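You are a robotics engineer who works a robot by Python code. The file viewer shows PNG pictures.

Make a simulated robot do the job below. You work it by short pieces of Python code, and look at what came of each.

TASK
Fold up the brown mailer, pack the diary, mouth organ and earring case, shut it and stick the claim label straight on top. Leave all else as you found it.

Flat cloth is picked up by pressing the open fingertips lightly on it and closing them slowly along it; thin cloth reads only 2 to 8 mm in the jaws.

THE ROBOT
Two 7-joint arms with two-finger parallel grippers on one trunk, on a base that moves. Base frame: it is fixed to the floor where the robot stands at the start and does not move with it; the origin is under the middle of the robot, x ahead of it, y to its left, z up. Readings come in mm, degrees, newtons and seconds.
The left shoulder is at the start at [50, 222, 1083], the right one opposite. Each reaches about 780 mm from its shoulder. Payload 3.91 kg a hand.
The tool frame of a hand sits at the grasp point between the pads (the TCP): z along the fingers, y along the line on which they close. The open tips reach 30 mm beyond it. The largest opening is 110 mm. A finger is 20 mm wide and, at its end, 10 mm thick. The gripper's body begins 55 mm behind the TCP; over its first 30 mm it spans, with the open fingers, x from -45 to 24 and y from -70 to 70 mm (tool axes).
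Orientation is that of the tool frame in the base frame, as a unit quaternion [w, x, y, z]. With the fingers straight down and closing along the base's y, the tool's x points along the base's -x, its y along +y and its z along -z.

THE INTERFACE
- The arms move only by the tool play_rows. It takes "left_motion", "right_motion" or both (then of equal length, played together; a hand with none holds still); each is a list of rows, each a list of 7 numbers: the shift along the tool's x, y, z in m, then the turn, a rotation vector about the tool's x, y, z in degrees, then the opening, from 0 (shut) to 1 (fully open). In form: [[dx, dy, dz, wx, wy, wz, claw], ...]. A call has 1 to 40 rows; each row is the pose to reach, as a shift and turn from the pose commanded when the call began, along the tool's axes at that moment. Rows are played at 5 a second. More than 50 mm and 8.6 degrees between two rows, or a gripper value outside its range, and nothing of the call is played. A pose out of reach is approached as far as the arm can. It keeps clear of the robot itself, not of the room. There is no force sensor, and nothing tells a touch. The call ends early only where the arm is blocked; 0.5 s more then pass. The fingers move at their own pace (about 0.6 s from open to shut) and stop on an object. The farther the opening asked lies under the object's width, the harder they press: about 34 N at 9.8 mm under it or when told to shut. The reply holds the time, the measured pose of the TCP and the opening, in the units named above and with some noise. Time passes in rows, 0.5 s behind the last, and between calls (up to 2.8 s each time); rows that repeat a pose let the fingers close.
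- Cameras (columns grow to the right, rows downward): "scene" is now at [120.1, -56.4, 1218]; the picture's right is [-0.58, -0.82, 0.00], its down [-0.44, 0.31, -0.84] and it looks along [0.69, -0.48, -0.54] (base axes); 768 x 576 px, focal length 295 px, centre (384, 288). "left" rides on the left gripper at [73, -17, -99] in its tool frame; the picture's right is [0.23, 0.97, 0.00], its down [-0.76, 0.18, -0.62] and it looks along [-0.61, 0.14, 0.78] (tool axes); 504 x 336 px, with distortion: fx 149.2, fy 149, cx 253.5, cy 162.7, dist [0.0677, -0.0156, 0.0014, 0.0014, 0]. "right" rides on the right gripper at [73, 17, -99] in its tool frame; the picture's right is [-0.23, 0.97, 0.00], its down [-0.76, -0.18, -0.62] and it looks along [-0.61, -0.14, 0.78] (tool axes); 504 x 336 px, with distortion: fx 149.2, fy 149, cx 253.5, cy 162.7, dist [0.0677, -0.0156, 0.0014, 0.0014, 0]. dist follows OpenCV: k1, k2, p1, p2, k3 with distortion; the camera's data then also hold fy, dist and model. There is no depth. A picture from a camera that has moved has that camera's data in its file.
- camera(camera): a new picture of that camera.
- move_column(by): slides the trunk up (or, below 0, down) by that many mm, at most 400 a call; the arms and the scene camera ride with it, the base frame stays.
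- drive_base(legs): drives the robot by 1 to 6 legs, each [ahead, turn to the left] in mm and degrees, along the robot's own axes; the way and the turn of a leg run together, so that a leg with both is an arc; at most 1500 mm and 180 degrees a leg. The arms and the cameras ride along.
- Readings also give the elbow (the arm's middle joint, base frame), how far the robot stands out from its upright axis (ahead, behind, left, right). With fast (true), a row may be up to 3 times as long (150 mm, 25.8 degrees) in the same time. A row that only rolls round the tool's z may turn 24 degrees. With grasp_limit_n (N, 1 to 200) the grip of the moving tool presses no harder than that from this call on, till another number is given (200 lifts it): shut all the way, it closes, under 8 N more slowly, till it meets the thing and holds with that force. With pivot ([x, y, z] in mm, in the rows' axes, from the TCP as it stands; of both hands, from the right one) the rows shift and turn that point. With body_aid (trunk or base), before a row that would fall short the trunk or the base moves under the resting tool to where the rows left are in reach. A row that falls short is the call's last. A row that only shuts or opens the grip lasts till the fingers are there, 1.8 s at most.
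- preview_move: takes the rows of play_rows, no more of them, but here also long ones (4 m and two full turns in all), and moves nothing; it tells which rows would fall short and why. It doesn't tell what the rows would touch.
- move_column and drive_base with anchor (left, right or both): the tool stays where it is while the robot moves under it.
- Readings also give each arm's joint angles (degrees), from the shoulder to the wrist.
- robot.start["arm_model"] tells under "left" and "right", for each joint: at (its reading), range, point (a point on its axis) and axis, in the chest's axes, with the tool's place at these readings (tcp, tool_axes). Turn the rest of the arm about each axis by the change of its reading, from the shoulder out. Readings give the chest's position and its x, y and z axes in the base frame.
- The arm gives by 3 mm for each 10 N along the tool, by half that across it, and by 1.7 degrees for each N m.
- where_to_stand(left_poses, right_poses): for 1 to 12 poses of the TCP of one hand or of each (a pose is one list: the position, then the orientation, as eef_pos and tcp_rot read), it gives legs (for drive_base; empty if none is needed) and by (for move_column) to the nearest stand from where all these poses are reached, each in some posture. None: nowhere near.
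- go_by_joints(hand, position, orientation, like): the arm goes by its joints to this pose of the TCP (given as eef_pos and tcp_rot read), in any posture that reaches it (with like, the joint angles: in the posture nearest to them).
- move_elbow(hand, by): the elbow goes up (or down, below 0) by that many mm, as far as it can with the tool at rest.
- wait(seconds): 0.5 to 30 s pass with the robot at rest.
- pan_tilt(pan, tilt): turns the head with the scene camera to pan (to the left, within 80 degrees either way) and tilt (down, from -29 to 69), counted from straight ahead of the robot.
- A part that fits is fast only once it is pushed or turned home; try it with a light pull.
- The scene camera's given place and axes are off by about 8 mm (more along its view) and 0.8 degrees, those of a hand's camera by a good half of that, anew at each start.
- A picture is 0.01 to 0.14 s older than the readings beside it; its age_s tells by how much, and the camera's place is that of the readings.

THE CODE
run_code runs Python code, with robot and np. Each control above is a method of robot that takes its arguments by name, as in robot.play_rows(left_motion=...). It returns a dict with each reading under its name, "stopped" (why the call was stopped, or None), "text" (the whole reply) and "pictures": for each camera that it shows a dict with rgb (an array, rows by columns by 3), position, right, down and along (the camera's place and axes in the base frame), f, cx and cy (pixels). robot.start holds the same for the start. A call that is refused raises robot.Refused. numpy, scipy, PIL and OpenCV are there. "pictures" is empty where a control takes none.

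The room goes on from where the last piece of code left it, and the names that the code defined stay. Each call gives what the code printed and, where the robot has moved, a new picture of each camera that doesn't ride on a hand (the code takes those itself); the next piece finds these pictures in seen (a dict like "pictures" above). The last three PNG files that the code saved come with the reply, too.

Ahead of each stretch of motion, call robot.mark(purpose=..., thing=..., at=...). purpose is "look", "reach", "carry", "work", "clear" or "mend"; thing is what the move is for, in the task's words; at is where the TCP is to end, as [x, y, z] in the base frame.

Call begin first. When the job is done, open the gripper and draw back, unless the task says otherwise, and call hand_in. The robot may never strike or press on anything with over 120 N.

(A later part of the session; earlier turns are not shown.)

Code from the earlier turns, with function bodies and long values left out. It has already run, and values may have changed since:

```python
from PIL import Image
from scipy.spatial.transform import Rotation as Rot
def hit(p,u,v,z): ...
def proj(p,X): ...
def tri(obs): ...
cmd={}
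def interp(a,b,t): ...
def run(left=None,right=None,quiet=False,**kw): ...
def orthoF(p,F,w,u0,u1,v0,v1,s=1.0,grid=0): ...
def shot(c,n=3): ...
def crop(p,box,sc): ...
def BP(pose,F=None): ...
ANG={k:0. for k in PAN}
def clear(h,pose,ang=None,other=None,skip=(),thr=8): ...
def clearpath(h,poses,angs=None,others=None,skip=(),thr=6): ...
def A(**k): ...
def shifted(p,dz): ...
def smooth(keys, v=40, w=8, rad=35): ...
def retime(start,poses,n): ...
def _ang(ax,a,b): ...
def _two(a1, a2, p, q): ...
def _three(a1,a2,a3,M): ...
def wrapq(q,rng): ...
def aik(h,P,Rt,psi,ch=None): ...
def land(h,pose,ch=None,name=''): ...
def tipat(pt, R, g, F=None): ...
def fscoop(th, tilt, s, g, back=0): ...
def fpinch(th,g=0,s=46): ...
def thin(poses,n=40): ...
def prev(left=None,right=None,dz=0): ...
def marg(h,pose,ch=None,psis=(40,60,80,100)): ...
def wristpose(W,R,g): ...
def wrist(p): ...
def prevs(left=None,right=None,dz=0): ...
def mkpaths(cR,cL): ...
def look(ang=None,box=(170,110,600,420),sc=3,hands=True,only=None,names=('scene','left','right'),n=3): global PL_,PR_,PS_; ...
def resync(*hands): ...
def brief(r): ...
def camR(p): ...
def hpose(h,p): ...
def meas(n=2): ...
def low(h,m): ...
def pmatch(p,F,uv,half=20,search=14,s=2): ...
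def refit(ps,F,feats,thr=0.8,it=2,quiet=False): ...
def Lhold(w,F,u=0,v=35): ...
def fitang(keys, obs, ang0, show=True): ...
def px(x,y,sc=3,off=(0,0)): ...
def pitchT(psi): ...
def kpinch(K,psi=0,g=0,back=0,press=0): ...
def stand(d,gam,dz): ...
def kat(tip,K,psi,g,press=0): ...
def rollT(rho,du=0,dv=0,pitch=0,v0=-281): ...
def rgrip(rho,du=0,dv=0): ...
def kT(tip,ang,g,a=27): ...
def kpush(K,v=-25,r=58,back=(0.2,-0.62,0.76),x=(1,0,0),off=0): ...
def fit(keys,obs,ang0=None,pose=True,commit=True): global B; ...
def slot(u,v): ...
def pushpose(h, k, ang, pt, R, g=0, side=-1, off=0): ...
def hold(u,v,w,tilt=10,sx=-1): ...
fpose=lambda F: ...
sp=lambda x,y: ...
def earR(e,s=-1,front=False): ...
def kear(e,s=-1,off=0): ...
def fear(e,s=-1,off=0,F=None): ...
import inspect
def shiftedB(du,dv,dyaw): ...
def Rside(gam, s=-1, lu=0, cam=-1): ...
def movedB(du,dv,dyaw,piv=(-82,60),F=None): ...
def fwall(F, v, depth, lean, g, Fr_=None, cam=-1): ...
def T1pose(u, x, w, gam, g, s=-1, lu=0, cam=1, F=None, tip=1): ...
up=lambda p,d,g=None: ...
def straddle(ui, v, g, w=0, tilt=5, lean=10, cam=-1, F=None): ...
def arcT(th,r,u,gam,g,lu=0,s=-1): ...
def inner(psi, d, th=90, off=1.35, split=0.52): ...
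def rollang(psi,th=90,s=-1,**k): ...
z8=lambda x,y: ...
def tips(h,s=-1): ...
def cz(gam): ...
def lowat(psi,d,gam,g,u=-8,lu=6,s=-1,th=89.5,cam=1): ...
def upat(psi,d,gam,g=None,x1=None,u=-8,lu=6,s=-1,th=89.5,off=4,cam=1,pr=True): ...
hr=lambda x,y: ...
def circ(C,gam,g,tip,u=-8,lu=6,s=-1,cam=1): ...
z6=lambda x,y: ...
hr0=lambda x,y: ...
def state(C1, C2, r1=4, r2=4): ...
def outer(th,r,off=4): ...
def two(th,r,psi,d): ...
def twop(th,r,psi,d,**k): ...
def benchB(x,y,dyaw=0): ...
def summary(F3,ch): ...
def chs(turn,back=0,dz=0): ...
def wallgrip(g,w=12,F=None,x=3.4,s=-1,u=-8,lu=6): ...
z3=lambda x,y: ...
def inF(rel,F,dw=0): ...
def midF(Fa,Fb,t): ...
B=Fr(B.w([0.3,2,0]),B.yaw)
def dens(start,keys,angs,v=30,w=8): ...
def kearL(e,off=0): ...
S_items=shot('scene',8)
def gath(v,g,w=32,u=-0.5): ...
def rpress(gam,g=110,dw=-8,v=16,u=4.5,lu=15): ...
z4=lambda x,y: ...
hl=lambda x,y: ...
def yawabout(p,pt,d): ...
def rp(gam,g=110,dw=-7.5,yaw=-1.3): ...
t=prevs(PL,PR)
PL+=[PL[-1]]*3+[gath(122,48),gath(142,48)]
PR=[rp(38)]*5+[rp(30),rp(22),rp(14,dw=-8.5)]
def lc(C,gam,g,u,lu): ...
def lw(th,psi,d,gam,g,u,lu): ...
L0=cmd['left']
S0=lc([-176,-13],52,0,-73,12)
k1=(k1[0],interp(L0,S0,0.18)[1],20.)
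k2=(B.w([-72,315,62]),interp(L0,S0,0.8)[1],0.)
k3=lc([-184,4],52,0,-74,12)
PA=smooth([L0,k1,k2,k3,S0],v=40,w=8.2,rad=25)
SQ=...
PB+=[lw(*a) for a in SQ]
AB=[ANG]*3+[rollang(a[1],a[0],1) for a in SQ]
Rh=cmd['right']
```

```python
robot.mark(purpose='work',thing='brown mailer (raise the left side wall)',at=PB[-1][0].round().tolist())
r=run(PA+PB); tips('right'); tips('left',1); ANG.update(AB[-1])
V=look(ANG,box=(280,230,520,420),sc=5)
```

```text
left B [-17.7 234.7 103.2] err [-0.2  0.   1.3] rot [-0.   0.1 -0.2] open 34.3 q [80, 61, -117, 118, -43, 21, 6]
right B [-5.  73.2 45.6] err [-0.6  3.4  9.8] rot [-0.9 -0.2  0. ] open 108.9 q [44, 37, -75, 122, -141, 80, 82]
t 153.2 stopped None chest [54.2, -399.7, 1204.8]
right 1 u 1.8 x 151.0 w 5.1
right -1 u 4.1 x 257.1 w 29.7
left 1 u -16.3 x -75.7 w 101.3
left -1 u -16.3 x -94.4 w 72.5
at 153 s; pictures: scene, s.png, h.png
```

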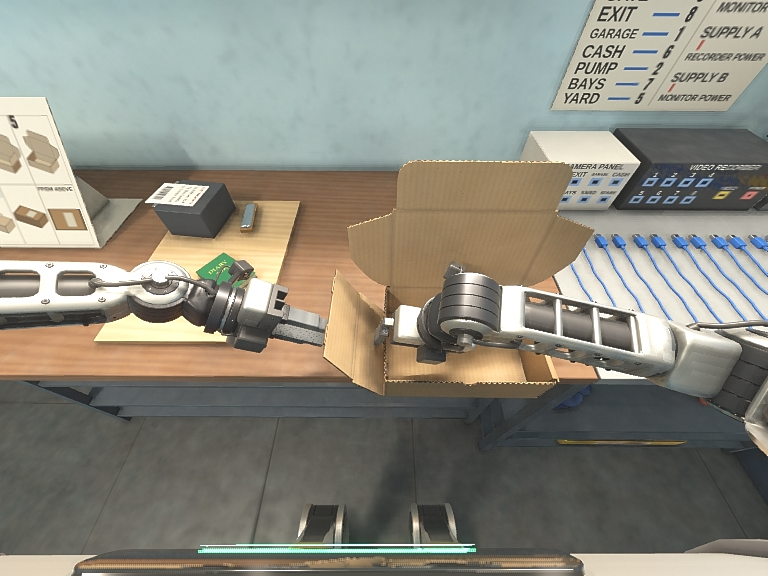

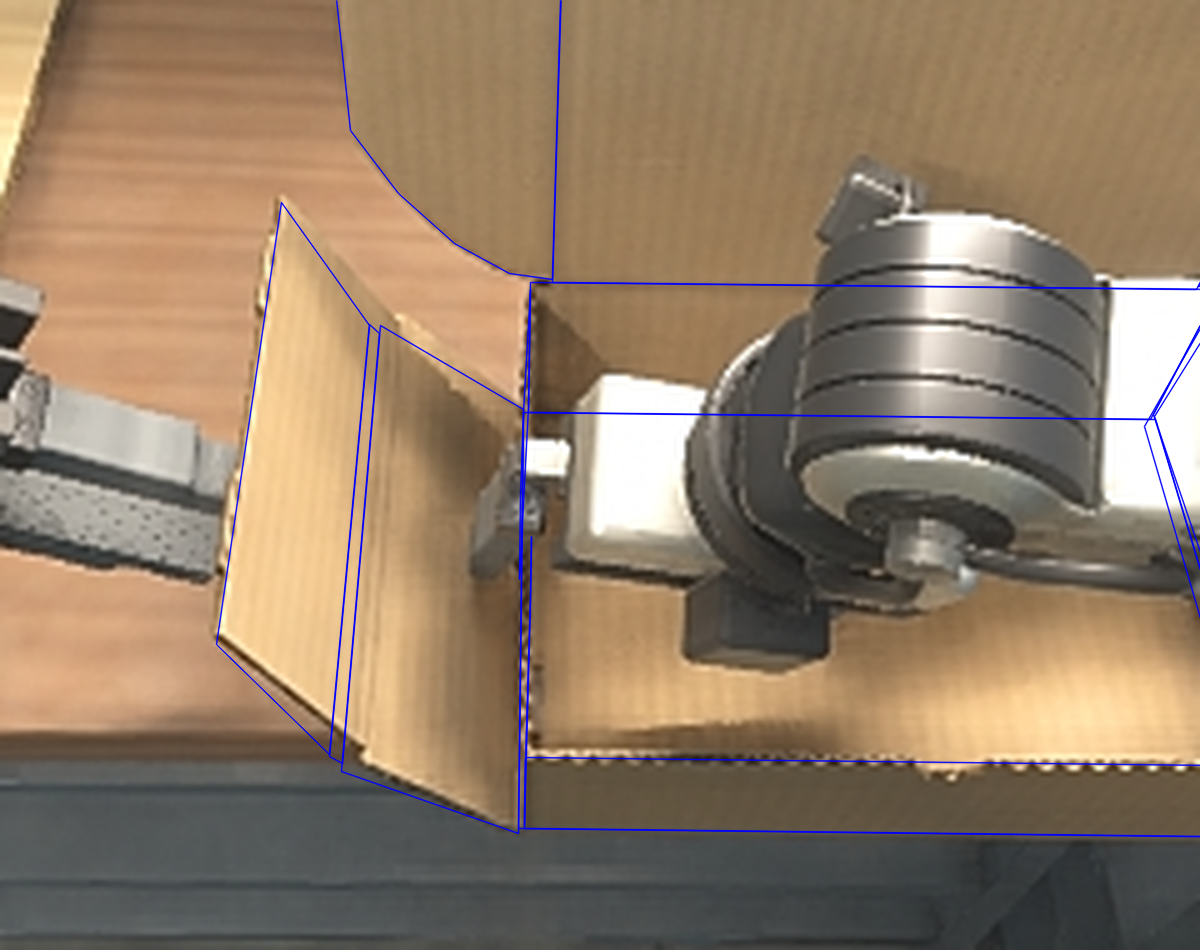

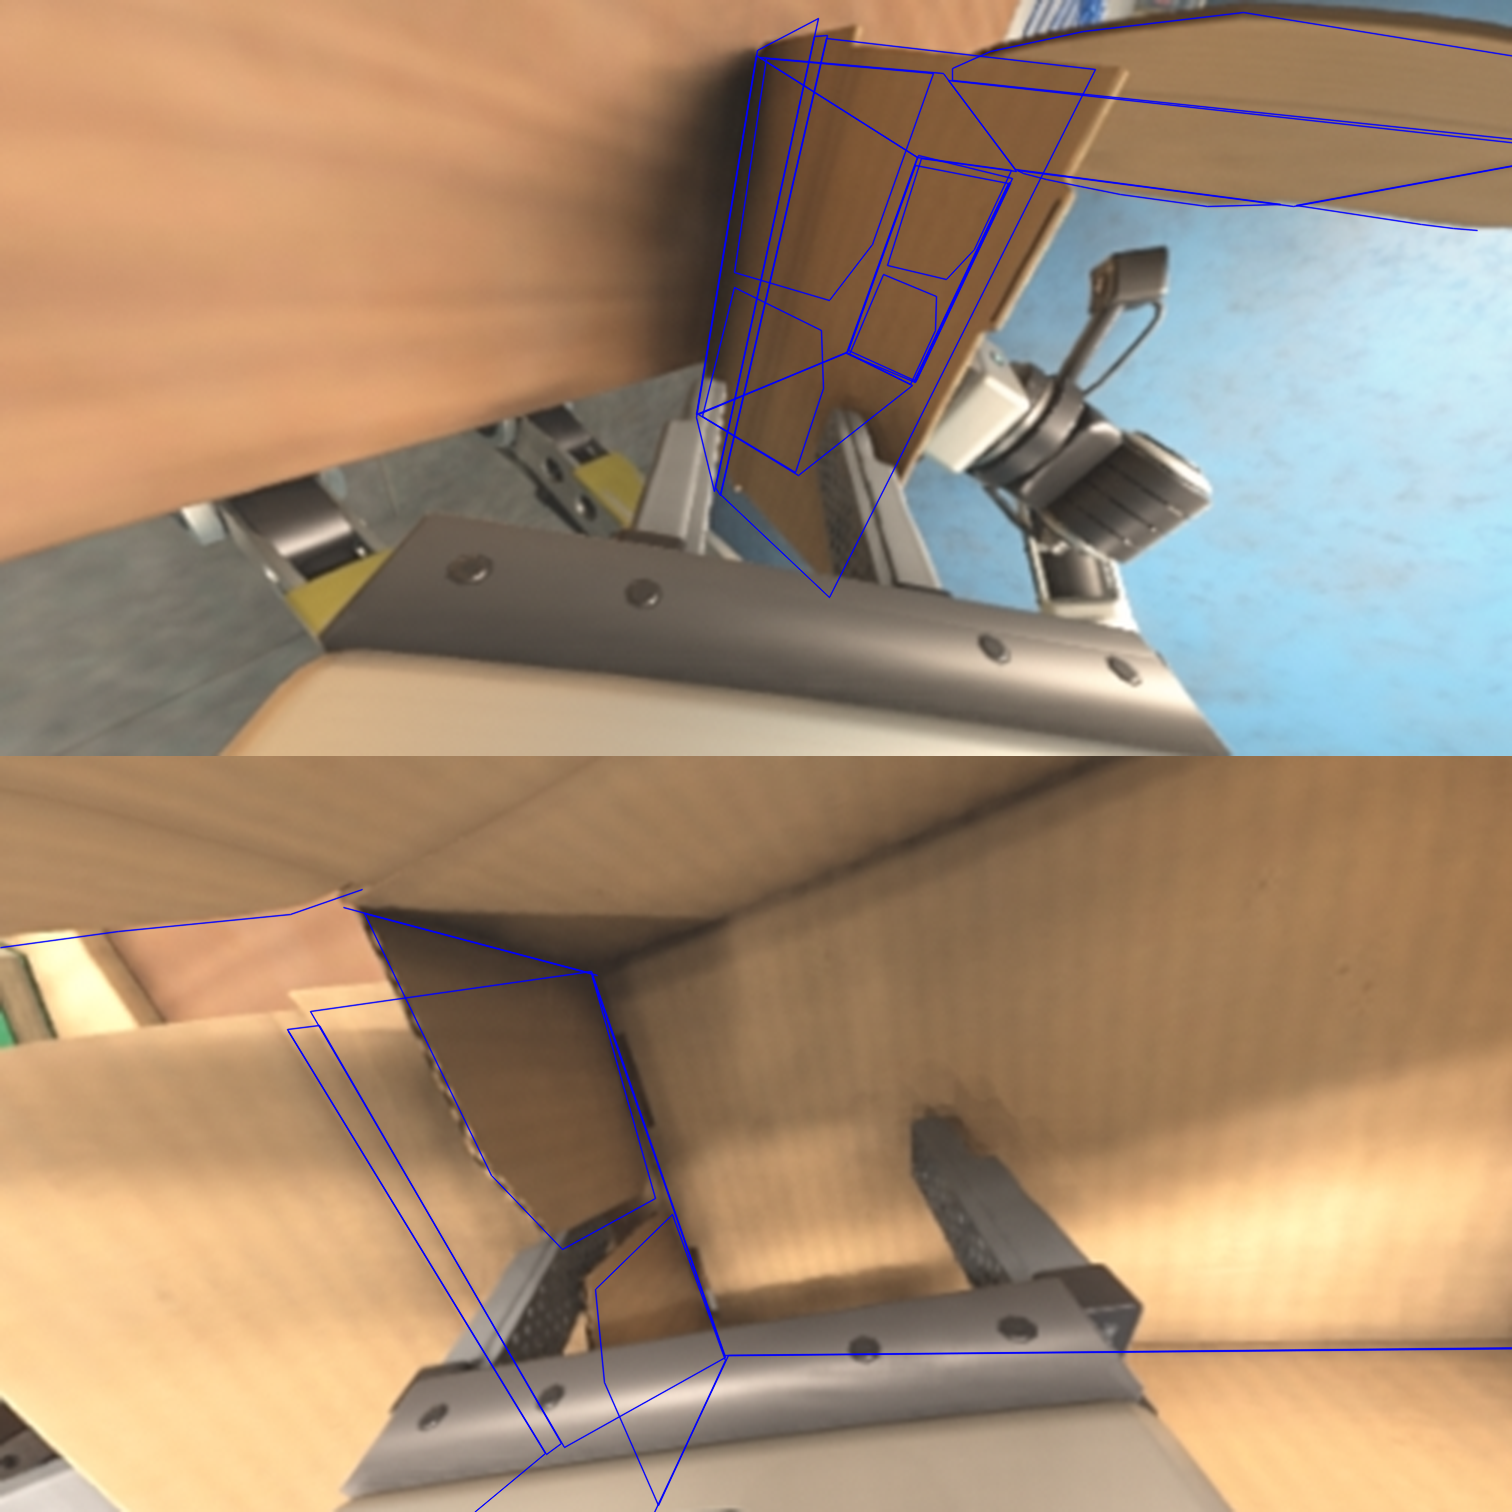

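```python
ANG.update(SL=52,PL=7,IL=6)
def l2(th,psi,d,thl,r,u=-8,lu=3,gmax=58):
    C2=inner(psi,d,th,1.35+4); C1=outer(thl,r); D=C2-C1; gam=np.degrees(np.arctan2(D[1],D[0])); g=np.linalg.norm(D)-10
    if gam>gmax: gam=gmax; g=min(g,60)
    return lc(C2,gam,g,u,lu)
PR=[rp(22),rp(30),rp(38)]+[rp(np.interp(g,[14,98],[30,37]),g) for g in(98,86,74,62,50,38,26,14)]
SQ=[(52,13,51,44,56),(53,14,51,44,56),(55,16,50,46,56),(58,19,50,48,56),(61,23,50,50,56),(64,27,49,54,56),(67,32,49,57,56),(70,38,48,60,56),(72,45,48,64,56),(75,54,48,68,56),(78,65,48,73,55),(83,76,49,81,54),(89,86,49,88.5,53),(90,98,49,90,52),(90,111,48,90,49)]
PL=[l2(*a) for a in SQ]; PL[0]=(PL[0][0],PL[0][1],PL[0][2])
PL[0]=lc(inner(13,51,52,5.35),57,47,-12,3)
AL=[rollang(a[1],a[0],1) for a in SQ]
for p in PL: q=BP(p); print(q[0].round(1),round(np.degrees(np.arctan2(-q[1].apply([0,0,1])[1],-q[1].apply([0,0,1])[2]))),round(p[2]),round(marg('left',p,psis=(20,40,60,80,100))[0]))
PRf=PR+[PR[-1]]*(len(PL)-len(PR))
clearpath('left',PL,AL,PRf); clearpath('right',PRf,AL,PL,skip=('base',),thr=12)
clearpath('right',[PR[-1]]*5,[rollang(p,90,1) for p in(110,125,140,155,170)],None,skip=('base',),thr=20)
print(prevs(PL,PR))
```

```text
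[-13.6 237.5  97.7] 57 47 28
[ -9.6 238.   93.4] 58 60 29
[ -9.6 232.1  95.8] 58 60 29
[ -9.6 223.4 100.2] 58 60 28
[ -9.6 213.5 104. ] 58 60 28
[ -9.6 203.4 105.9] 58 60 27
[ -9.6 192.2 107.8] 58 60 27
[ -9.6 180.5 107.4] 58 60 27
[ -9.6 170.1 106.1] 58 60 27
[ -9.6 156.4 102.6] 58 60 28
[ -9.6 144.8  95.1] 56 66 29
[ -9.6 129.8  94.4] 45 63 28
[ -9.6 115.6  91.2] 33 59 29
[ -9.6 110.2  86.7] 24 55 32
[ -9.6 108.6  80.6] 18 50 34
left clear: {('tip+', 'IL'): (-2.7, 13), ('fin+', 'IL'): (5.9, 0), ('tip-', 'SL'): (-1.9, 12), ('tip-', 'FL'): (0.4, 13), ('tip-', 'KL'): (2.3, 14), ('cam', 'DL'): (-1.9, 14), ('fin-', 'SL'): (5.2, 14)}
right clear: {('tip+', 'bench'): (-7.4, 1), ('tip-', 'FL'): (-3.8, 0), ('fin-', 'FL'): (-2.6, 0), ('tip-', 'KL'): (-6.1, 0), ('fin-', 'KL'): (2.8, 0), ('fin+', 'bench'): (8.6, 2), ('bulge', 'F'): (9.4, 14), ('tip-', 'bench'): (4.6, 10), ('body', 'IL'): (9.4, 12)}
right clear: {('tip+', 'bench'): (-7.4, 0), ('tip-', 'bench'): (4.6, 0), ('fin+', 'bench'): (11.0, 0), ('bulge', 'F'): (9.4, 4), ('fl', 'F'): (18.8, 0), ('cam', 'lid'): (13.6, 0), ('fin-', 'IL'): (18.9, 1)}
every row is in reach
at 153 s; pictures: scene
```

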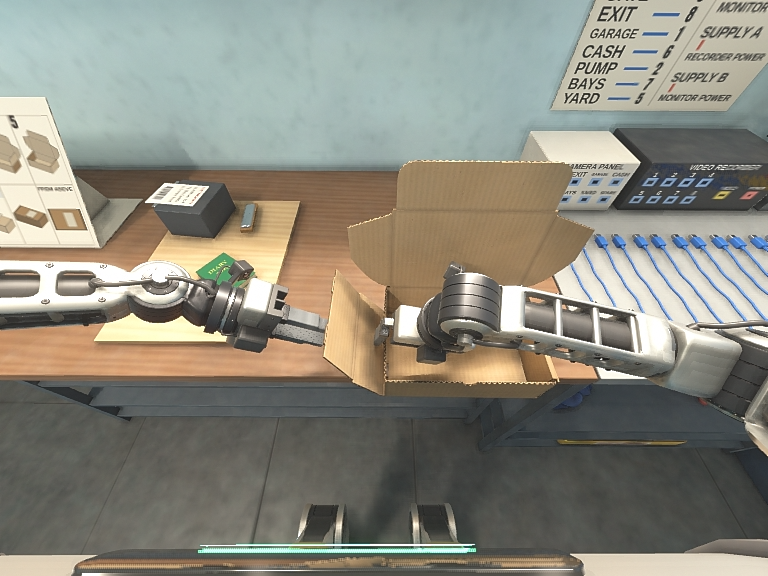

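```python
PR=[rp(22),rp(30),rp(38)]+[rp(37,g) for g in(98,86,74,62,50,38,26,14)]
SQ[10]=(78,65,48,72,55)
PL=[l2(*a,u=-10,lu=6) for a in SQ[:11]]; PL[0]=lc(inner(13,51,52,5.35),57,47,-13,5)
clearpath('left',PL,AL[:11],PR); clearpath('right',PR,AL[:11],PL,skip=('base','FL','KL'),thr=12)
robot.mark(purpose='work',thing='brown mailer (left side wall up, inner wall over)',at=PL[-1][0].round().tolist())
r=run(PL,PR); tips('right'); tips('left',1); ANG.update(AL[10])
V=look(ANG,box=(280,230,520,420),sc=5,only=['SL','PL','IL','F','base'])
```

```text
left clear: {('tip+', 'IL'): (-2.1, 2), ('fin+', 'IL'): (5.6, 0), ('tip-', 'SL'): (2.2, 10)}
right clear: {('tip+', 'bench'): (-7.4, 1), ('fin+', 'bench'): (8.6, 2), ('bulge', 'F'): (8.5, 10), ('tip-', 'bench'): (7.1, 10)}
left B [-13.4 146.6  96.8] err [-0.2  1.6  1.9] rot [-0.5 -0.1  0. ] open 66.9 q [91, 38, -131, 118, -42, -3, 18]
right B [-5.3 18.4 34.1] err [0.4 5.9 8.7] rot [ 1.1 -0.3  0.2] open 12.3 q [32, 59, -69, 121, -125, 38, 65]
t 155.9 stopped None chest [54.5, -399.7, 1204.8]
right 1 u 2.8 x 155.8 w 7.5
right -1 u 3.0 x 165.5 w 15.1
left 1 u -10.2 x 21.4 w 107.5
left -1 u -10.2 x -16.4 w 52.3
at 156 s; pictures: scene, s.png, h.png
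```

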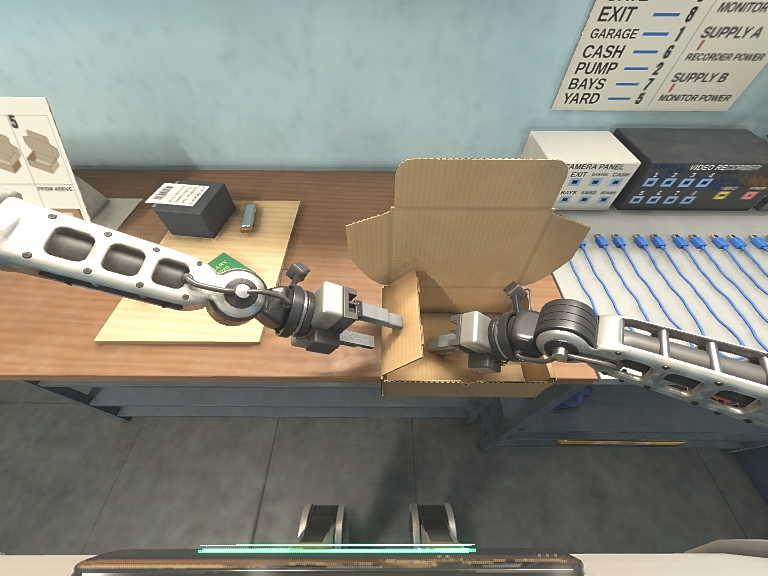

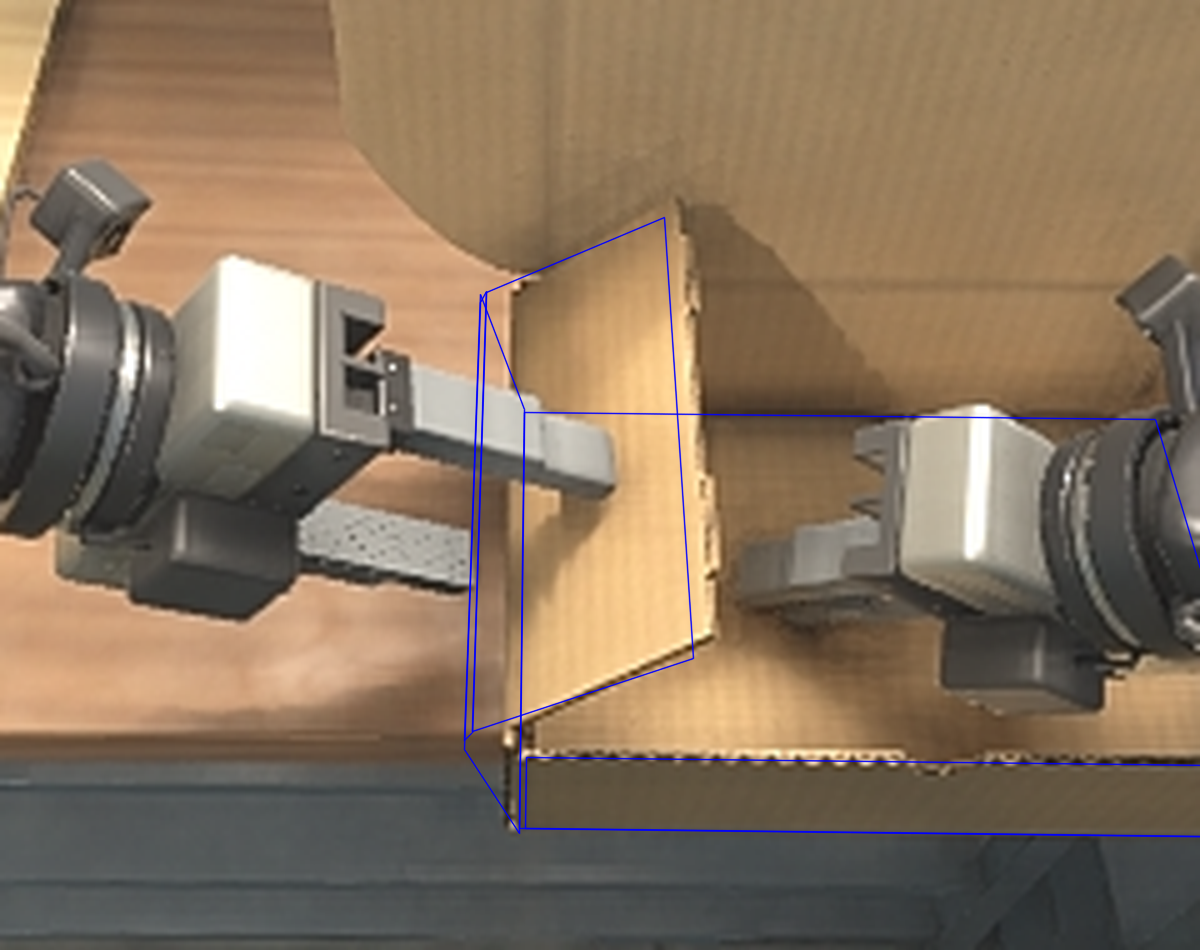

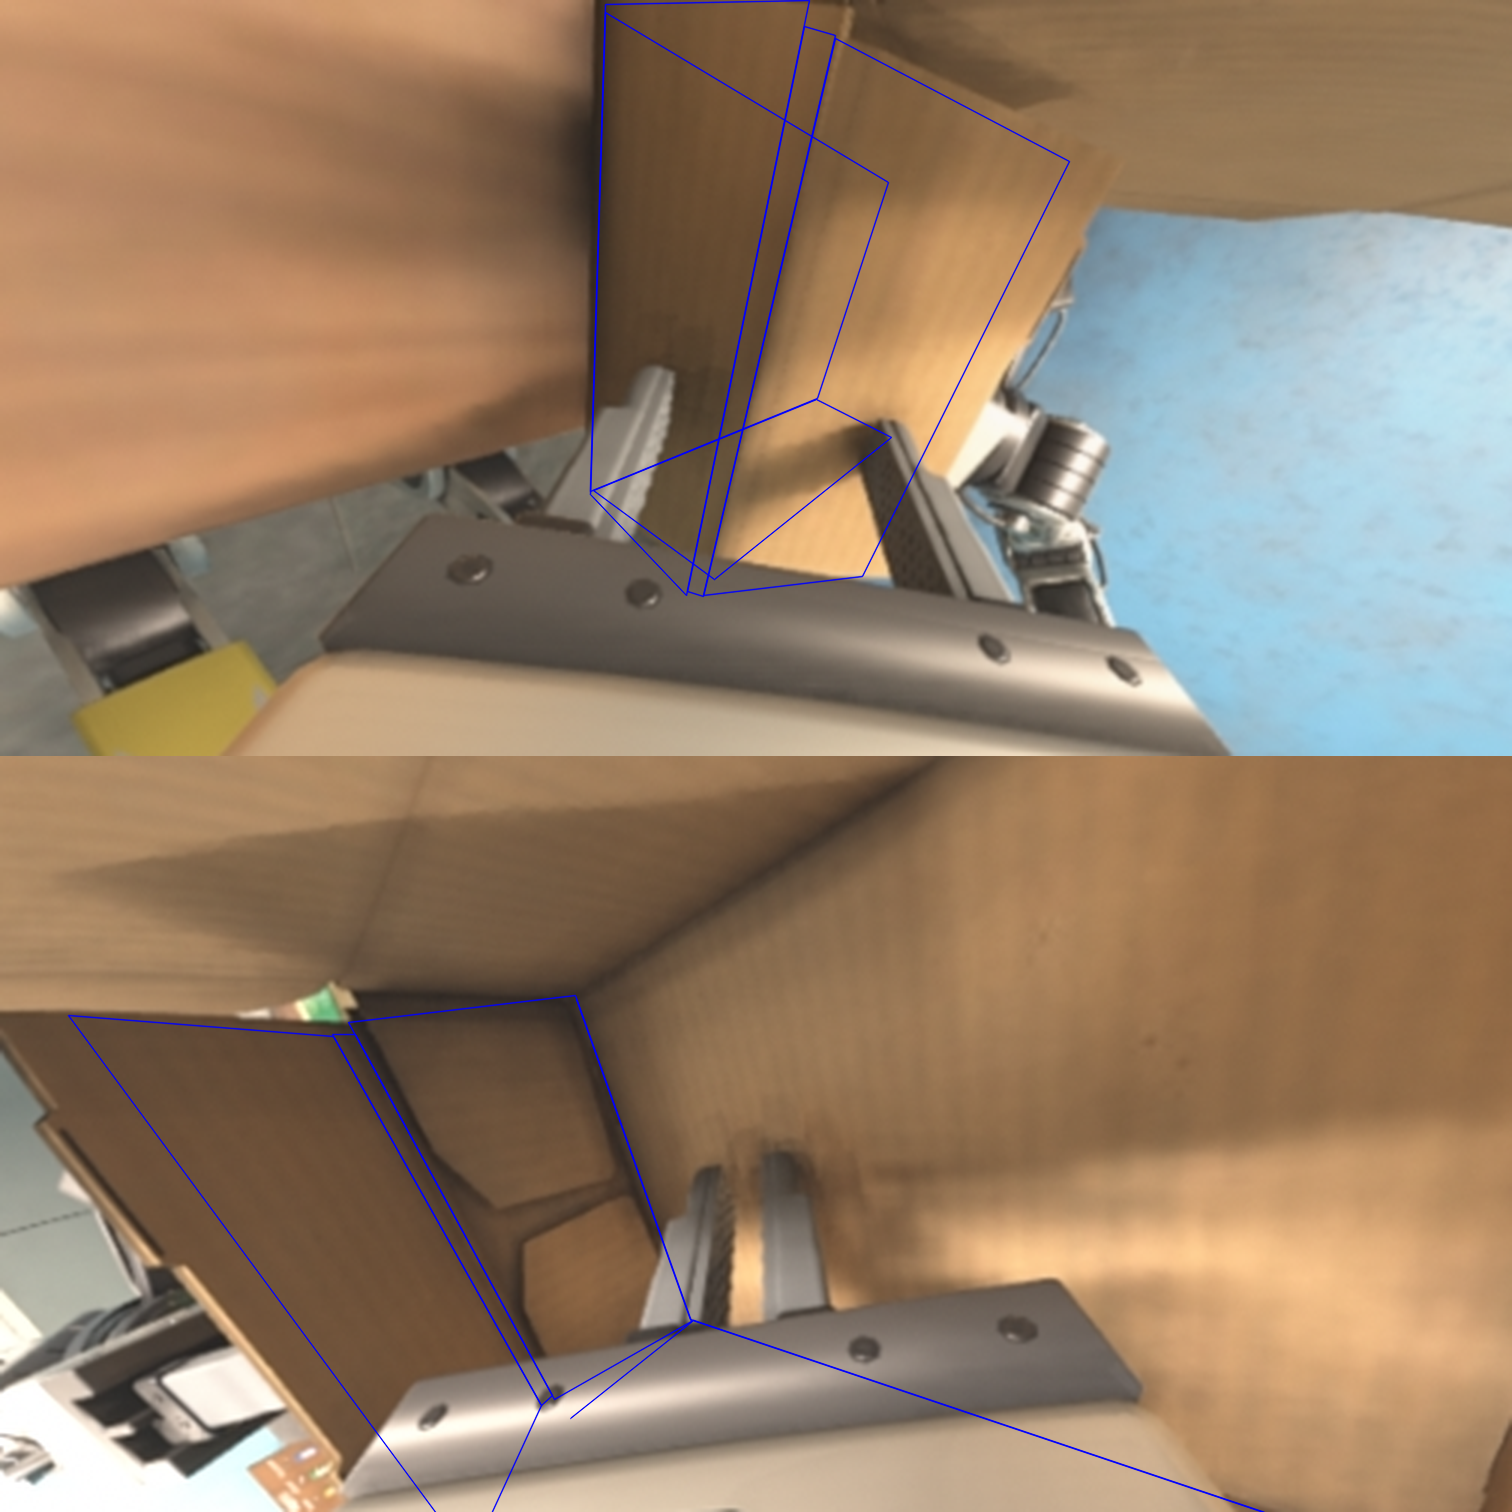

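```python
S=V['scene']; Lc=V['left']; Rr=V['right']; z5=lambda x,y:px(x,y,5,(280,230))
ANG.update(SL=89,PL=24,IL=22,FL=90,KL=90)
obs=[(S,z5(712,636),'IL',(-77.5,280.5)),(S,z5(677,198),'IL',(75,280.5)),(S,z5(511,738),'SL',(-83.5,200.5)),(S,z5(511,826),'SL',(-83.5,124.5)),(S,z5(515,287),'SL',(81.5,200.5)),(S,z5(700,758),'F',(-157.5,-122.5),(-157.5,122.5)),
 (S,(346.3,226.5),'DL',(283,180.5)),(S,(589,228.5),'DR',(283,-180.5)),(S,z5(900,286),'K',(156.5,-122),(156.5,122)),(Lc,hl(590,250),'SL',(-83.5,124.5,-1.35),(81.5,124.5,-1.35))]
obs[-1]=(Lc,hl(590,250),'base',(-83.5,125.8),(81.5,125.8))
fit(['SL','IL','F','K'],obs)
tips('left',1); tips('right')
print(BP(cmd['left'])[0])
```

```text
move [1.8 2.5 0.1] {'SL': 89.3, 'IL': 19.9, 'F': 85.9, 'K': 85.6} res [-0.3 -0.2 -2.2 -0.7  1.   0.9  0.6 -0.2  0.3  0.1 -0.  -0.3  1.8 -0.1 -3.2 -1.7  0.1]
left 1 u -11.8 x 23.8 w 107.5
left -1 u -11.7 x -14.0 w 52.3
right 1 u 1.1 x 153.3 w 7.5
right -1 u 1.3 x 163.0 w 15.1
[-14.67 142.6   94.94]
at 156 s; pictures: none, as the robot has not moved
```

```python
kw=dict(u=-10,lu=6,s=1,th=90)
PL=[upat(psi,d,gam,x1=x1,**kw) for psi,d,gam,x1 in[(55,42,48,-11),(66,45,41,-7),(78,47,34,-3),(90,48,27,-0.8),(102,48,21,-0.6),(114,48,15,-0.6),(127,47,10,-0.6),(140,46,5,-0.6),(153,44,1,-0.6)]]
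PL+=[T1pose(-10,-0.6,36,0,19,1,6),T1pose(-10,3.6,38,0,0,1,6),T1pose(-10,3.6,39,0,0,1,6)]
AL=[rollang(p,90,1) for p in(55,66,78,90,102,114,127,140,153,166,180,180)]
clearpath('left',PL,AL,cmd['right'],skip=('SL','IL','PL','FL','KL'),thr=10); clearpath('right',[cmd['right']]*len(AL),AL,None,skip=('base',),thr=12)
t=prevs(PL); print(t)
if 'every row' in t:
    robot.mark(purpose='work',thing='brown mailer (roll the left inner wall over and press it out)',at=PL[-1][0].round().tolist())
    r=run(PL); tips('right'); tips('left',1); ANG.update(SL=90,PL=90,IL=90)
    V=look(ANG,box=(280,230,520,420),sc=5,only=['SL','PL','IL','F','base'])
```

```text
psi 55 g 68.5 T2 [ 34.8 101.8] T1 [-11.   50.9]
psi 66 g 65.1 T2 [42.1 96.2] T1 [-7.  53.5]
psi 78 g 61.2 T2 [47.7 87.7] T1 [-3.  53.4]
psi 90 g 57.6 T2 [50.6 77.7] T1 [-0.8 51.6]
psi 102 g 54.6 T2 [50.4 67.4] T1 [-0.6 47.8]
psi 114 g 50.4 T2 [48.1 57.2] T1 [-0.6 44.2]
psi 127 g 43.9 T2 [42.6 47.5] T1 [-0.6 39.9]
psi 140 g 36.1 T2 [35.3 39.4] T1 [-0.6 36.2]
psi 153 g 26.8 T2 [26.2 34. ] T1 [-0.6 33.5]
left clear: {('cam', 'DL'): (7.6, 8), ('cam', 'lid'): (7.7, 8)}
right clear: {('tip+', 'bench'): (-7.4, 0), ('tip-', 'bench'): (7.1, 11), ('fin+', 'bench'): (8.9, 0), ('bulge', 'F'): (7.8, 0)}
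every row is in reach
left B [-12.9 119.4  69.9] err [ 0.2 -1.5  1.1] rot [-1.1  0.1 -0.1] open 12.0 q [112, -7, -136, 106, 96, -39, -77]
right B [-8.2 12.8 32.3] err [-0.7  2.8  6.9] rot [ 1.  -0.5  0.1] open 12.7 q [34, 60, -70, 122, -125, 38, 66]
t 158.9 stopped None chest [54.1, -401.9, 1201.4]
right 1 u 0.1 x 150.0 w 5.6
right -1 u 0.2 x 160.0 w 13.5
left 1 u -9.9 x 11.7 w 40.2
left -1 u -9.8 x -0.3 w 39.9
at 159 s; pictures: scene, s.png, h.png
```

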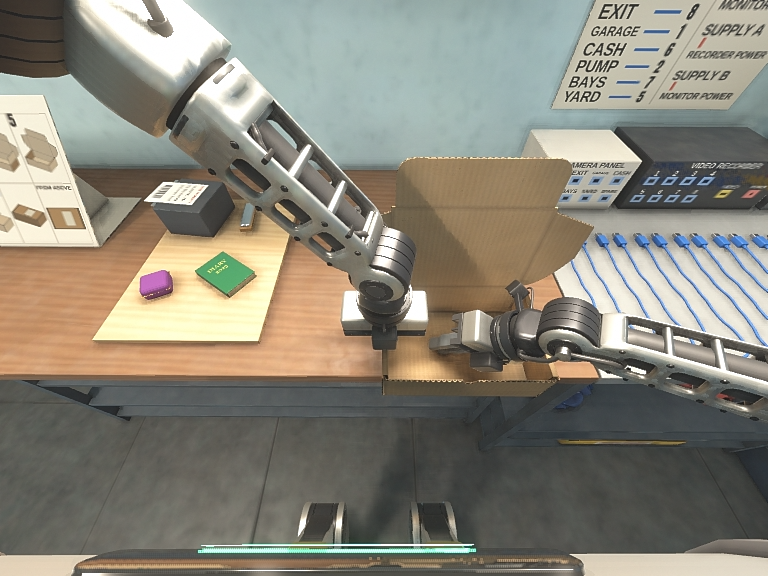

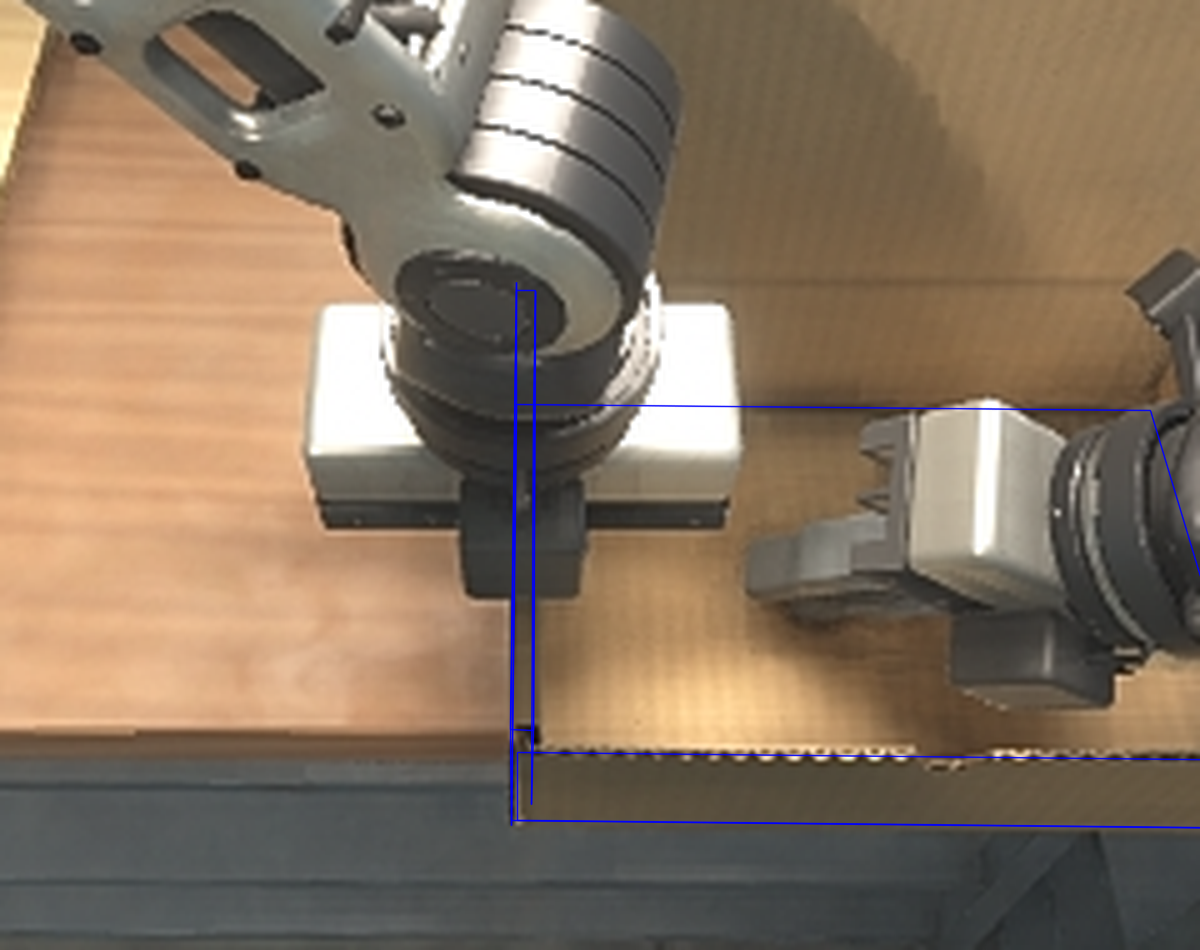

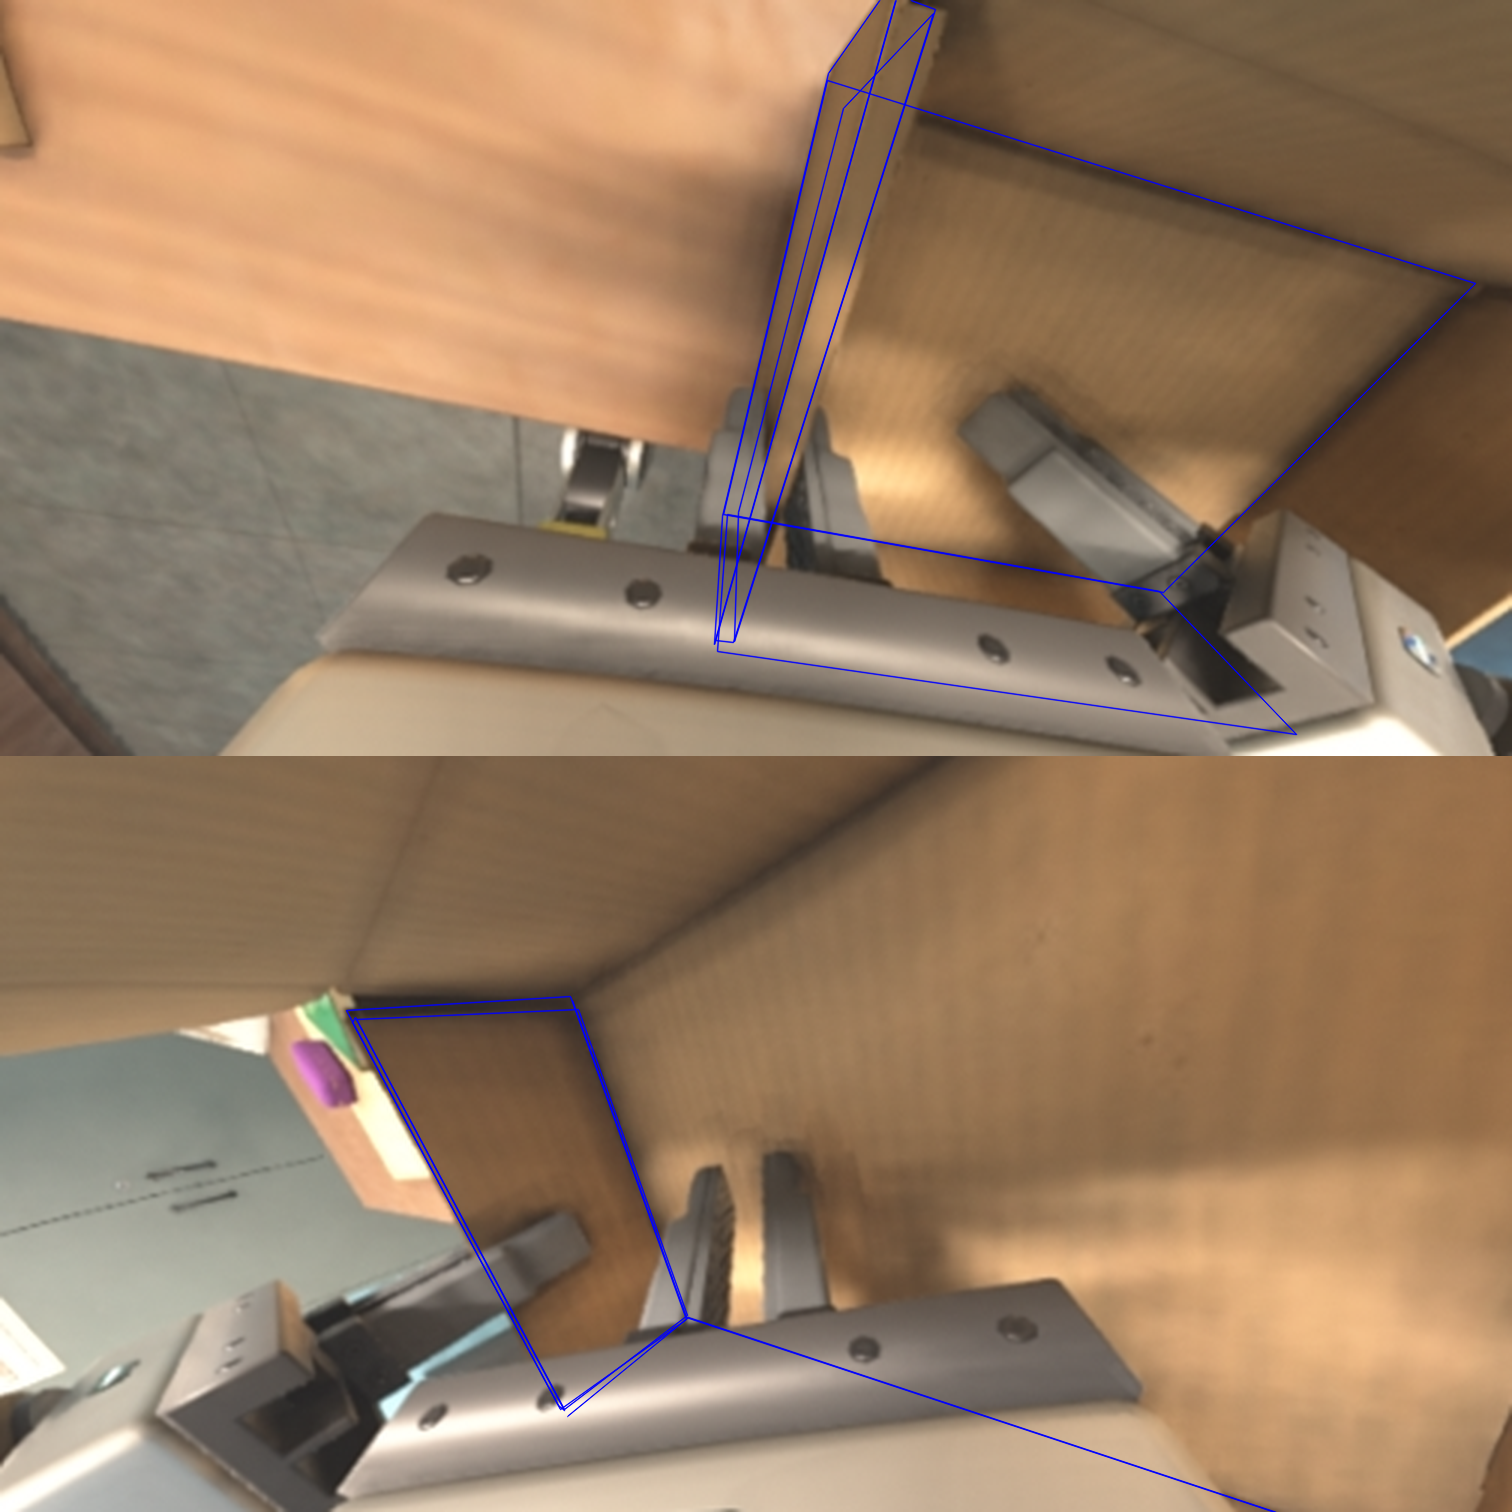

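```python
r0=robot.camera(camera='left'); print({k:v for k,v in r0.items() if 'open' in k})
PL=[T1pose(-10,3.6,42,0,0,1,6),T1pose(-10,3.6,44,0,0,1,6)]
robot.mark(purpose='work',thing='brown mailer (press the left inner wall out against the ears)',at=PL[-1][0].round().tolist())
r=run(PL); tips('left',1)
Ra=shot('right',6); Image.fromarray(crop(Ra,(90,60,270,230),7)).save('h.png')
```

```text
{}
left B [-14.7 120.9  70.7] err [-1.6  0.  -3.1] rot [0.  0.1 0.1] open 8.6 q [110, -5, -134, 106, 94, -43, -77]
right B [-8.7 13.  32.3] err [-1.2  2.9  6.9] rot [ 1.  -0.2  0.1] open 12.6 q [34, 60, -70, 122, -125, 38, 66]
t 160.2 stopped None chest [54.6, -402.0, 1201.0]
left 1 u -11.6 x 7.9 w 40.9
left -1 u -11.6 x -0.7 w 40.9
at 160 s; pictures: scene, h.png
```

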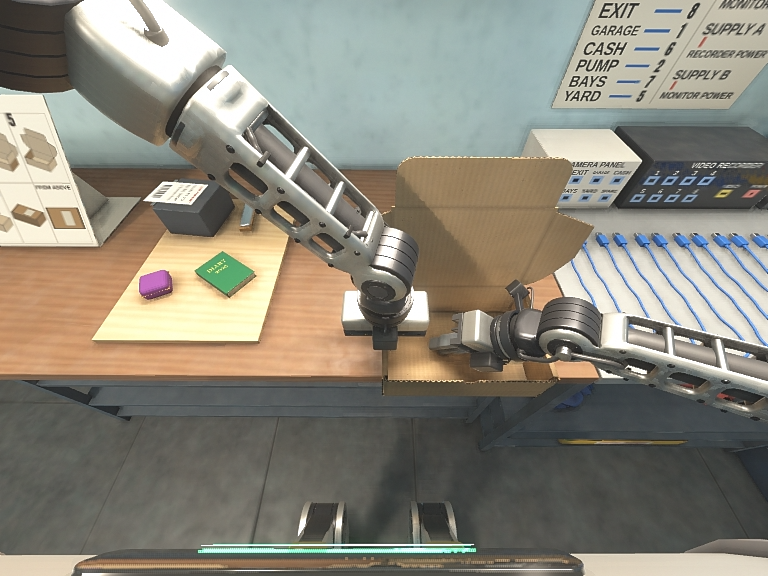

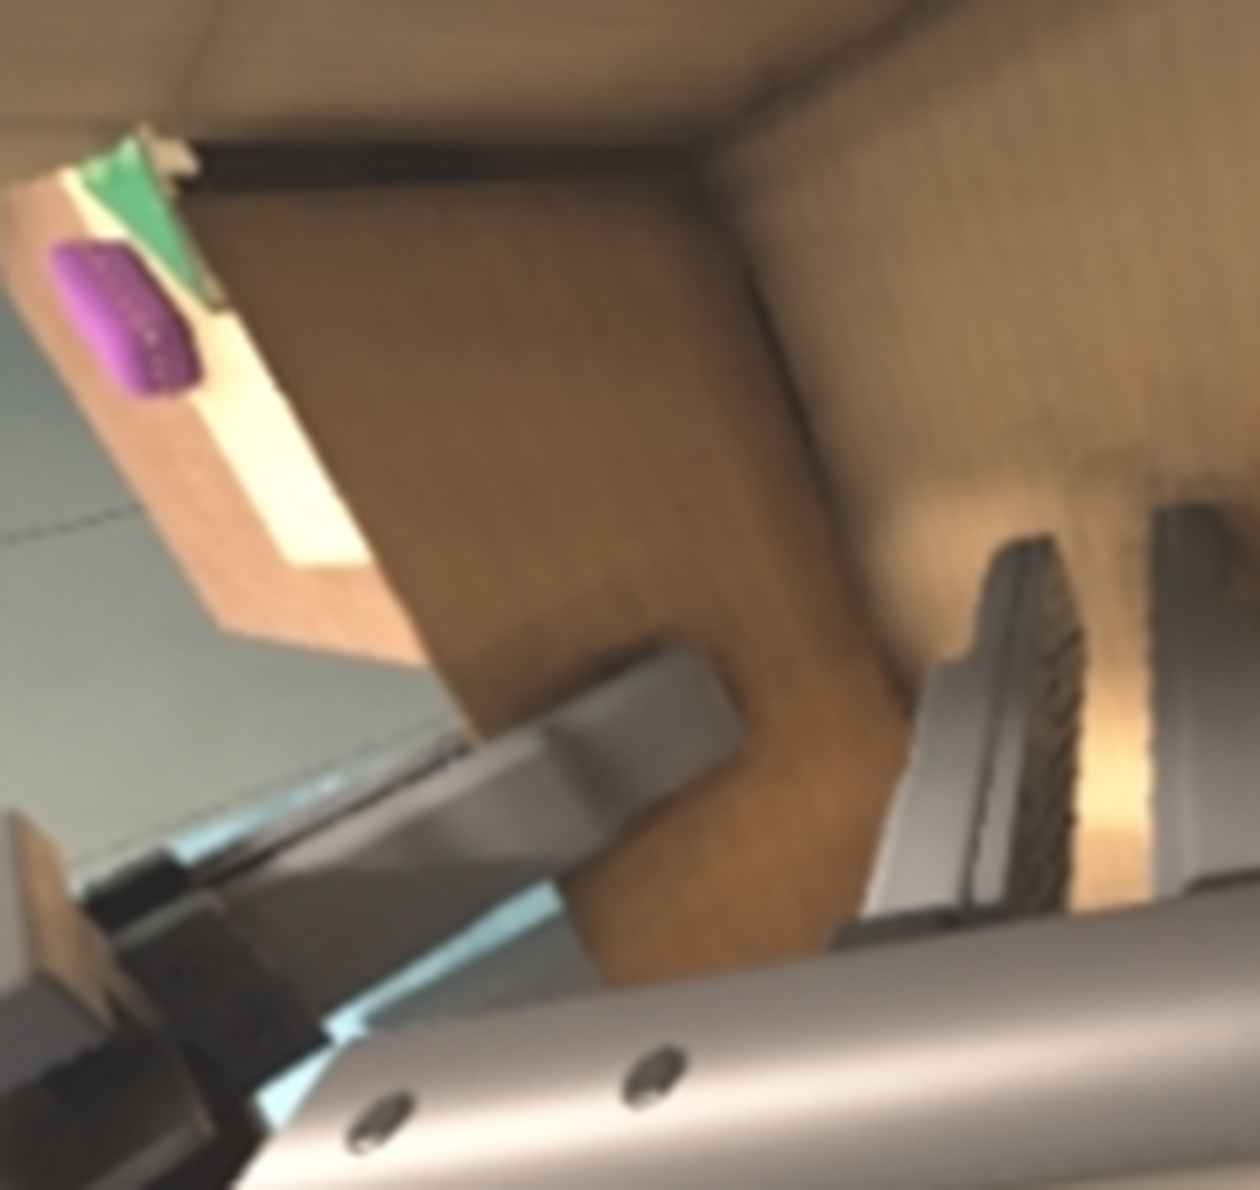

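```python
Image.fromarray(crop(S_items,(130,170,290,310),9)).save('z.png')
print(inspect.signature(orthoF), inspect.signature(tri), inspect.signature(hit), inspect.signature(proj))
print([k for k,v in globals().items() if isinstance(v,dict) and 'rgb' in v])
```

```text
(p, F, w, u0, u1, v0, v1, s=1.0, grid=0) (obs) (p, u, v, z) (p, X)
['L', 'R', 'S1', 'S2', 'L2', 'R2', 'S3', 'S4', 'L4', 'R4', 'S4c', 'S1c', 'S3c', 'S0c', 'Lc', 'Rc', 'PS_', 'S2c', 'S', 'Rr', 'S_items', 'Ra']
at 160 s; pictures: z.png
```

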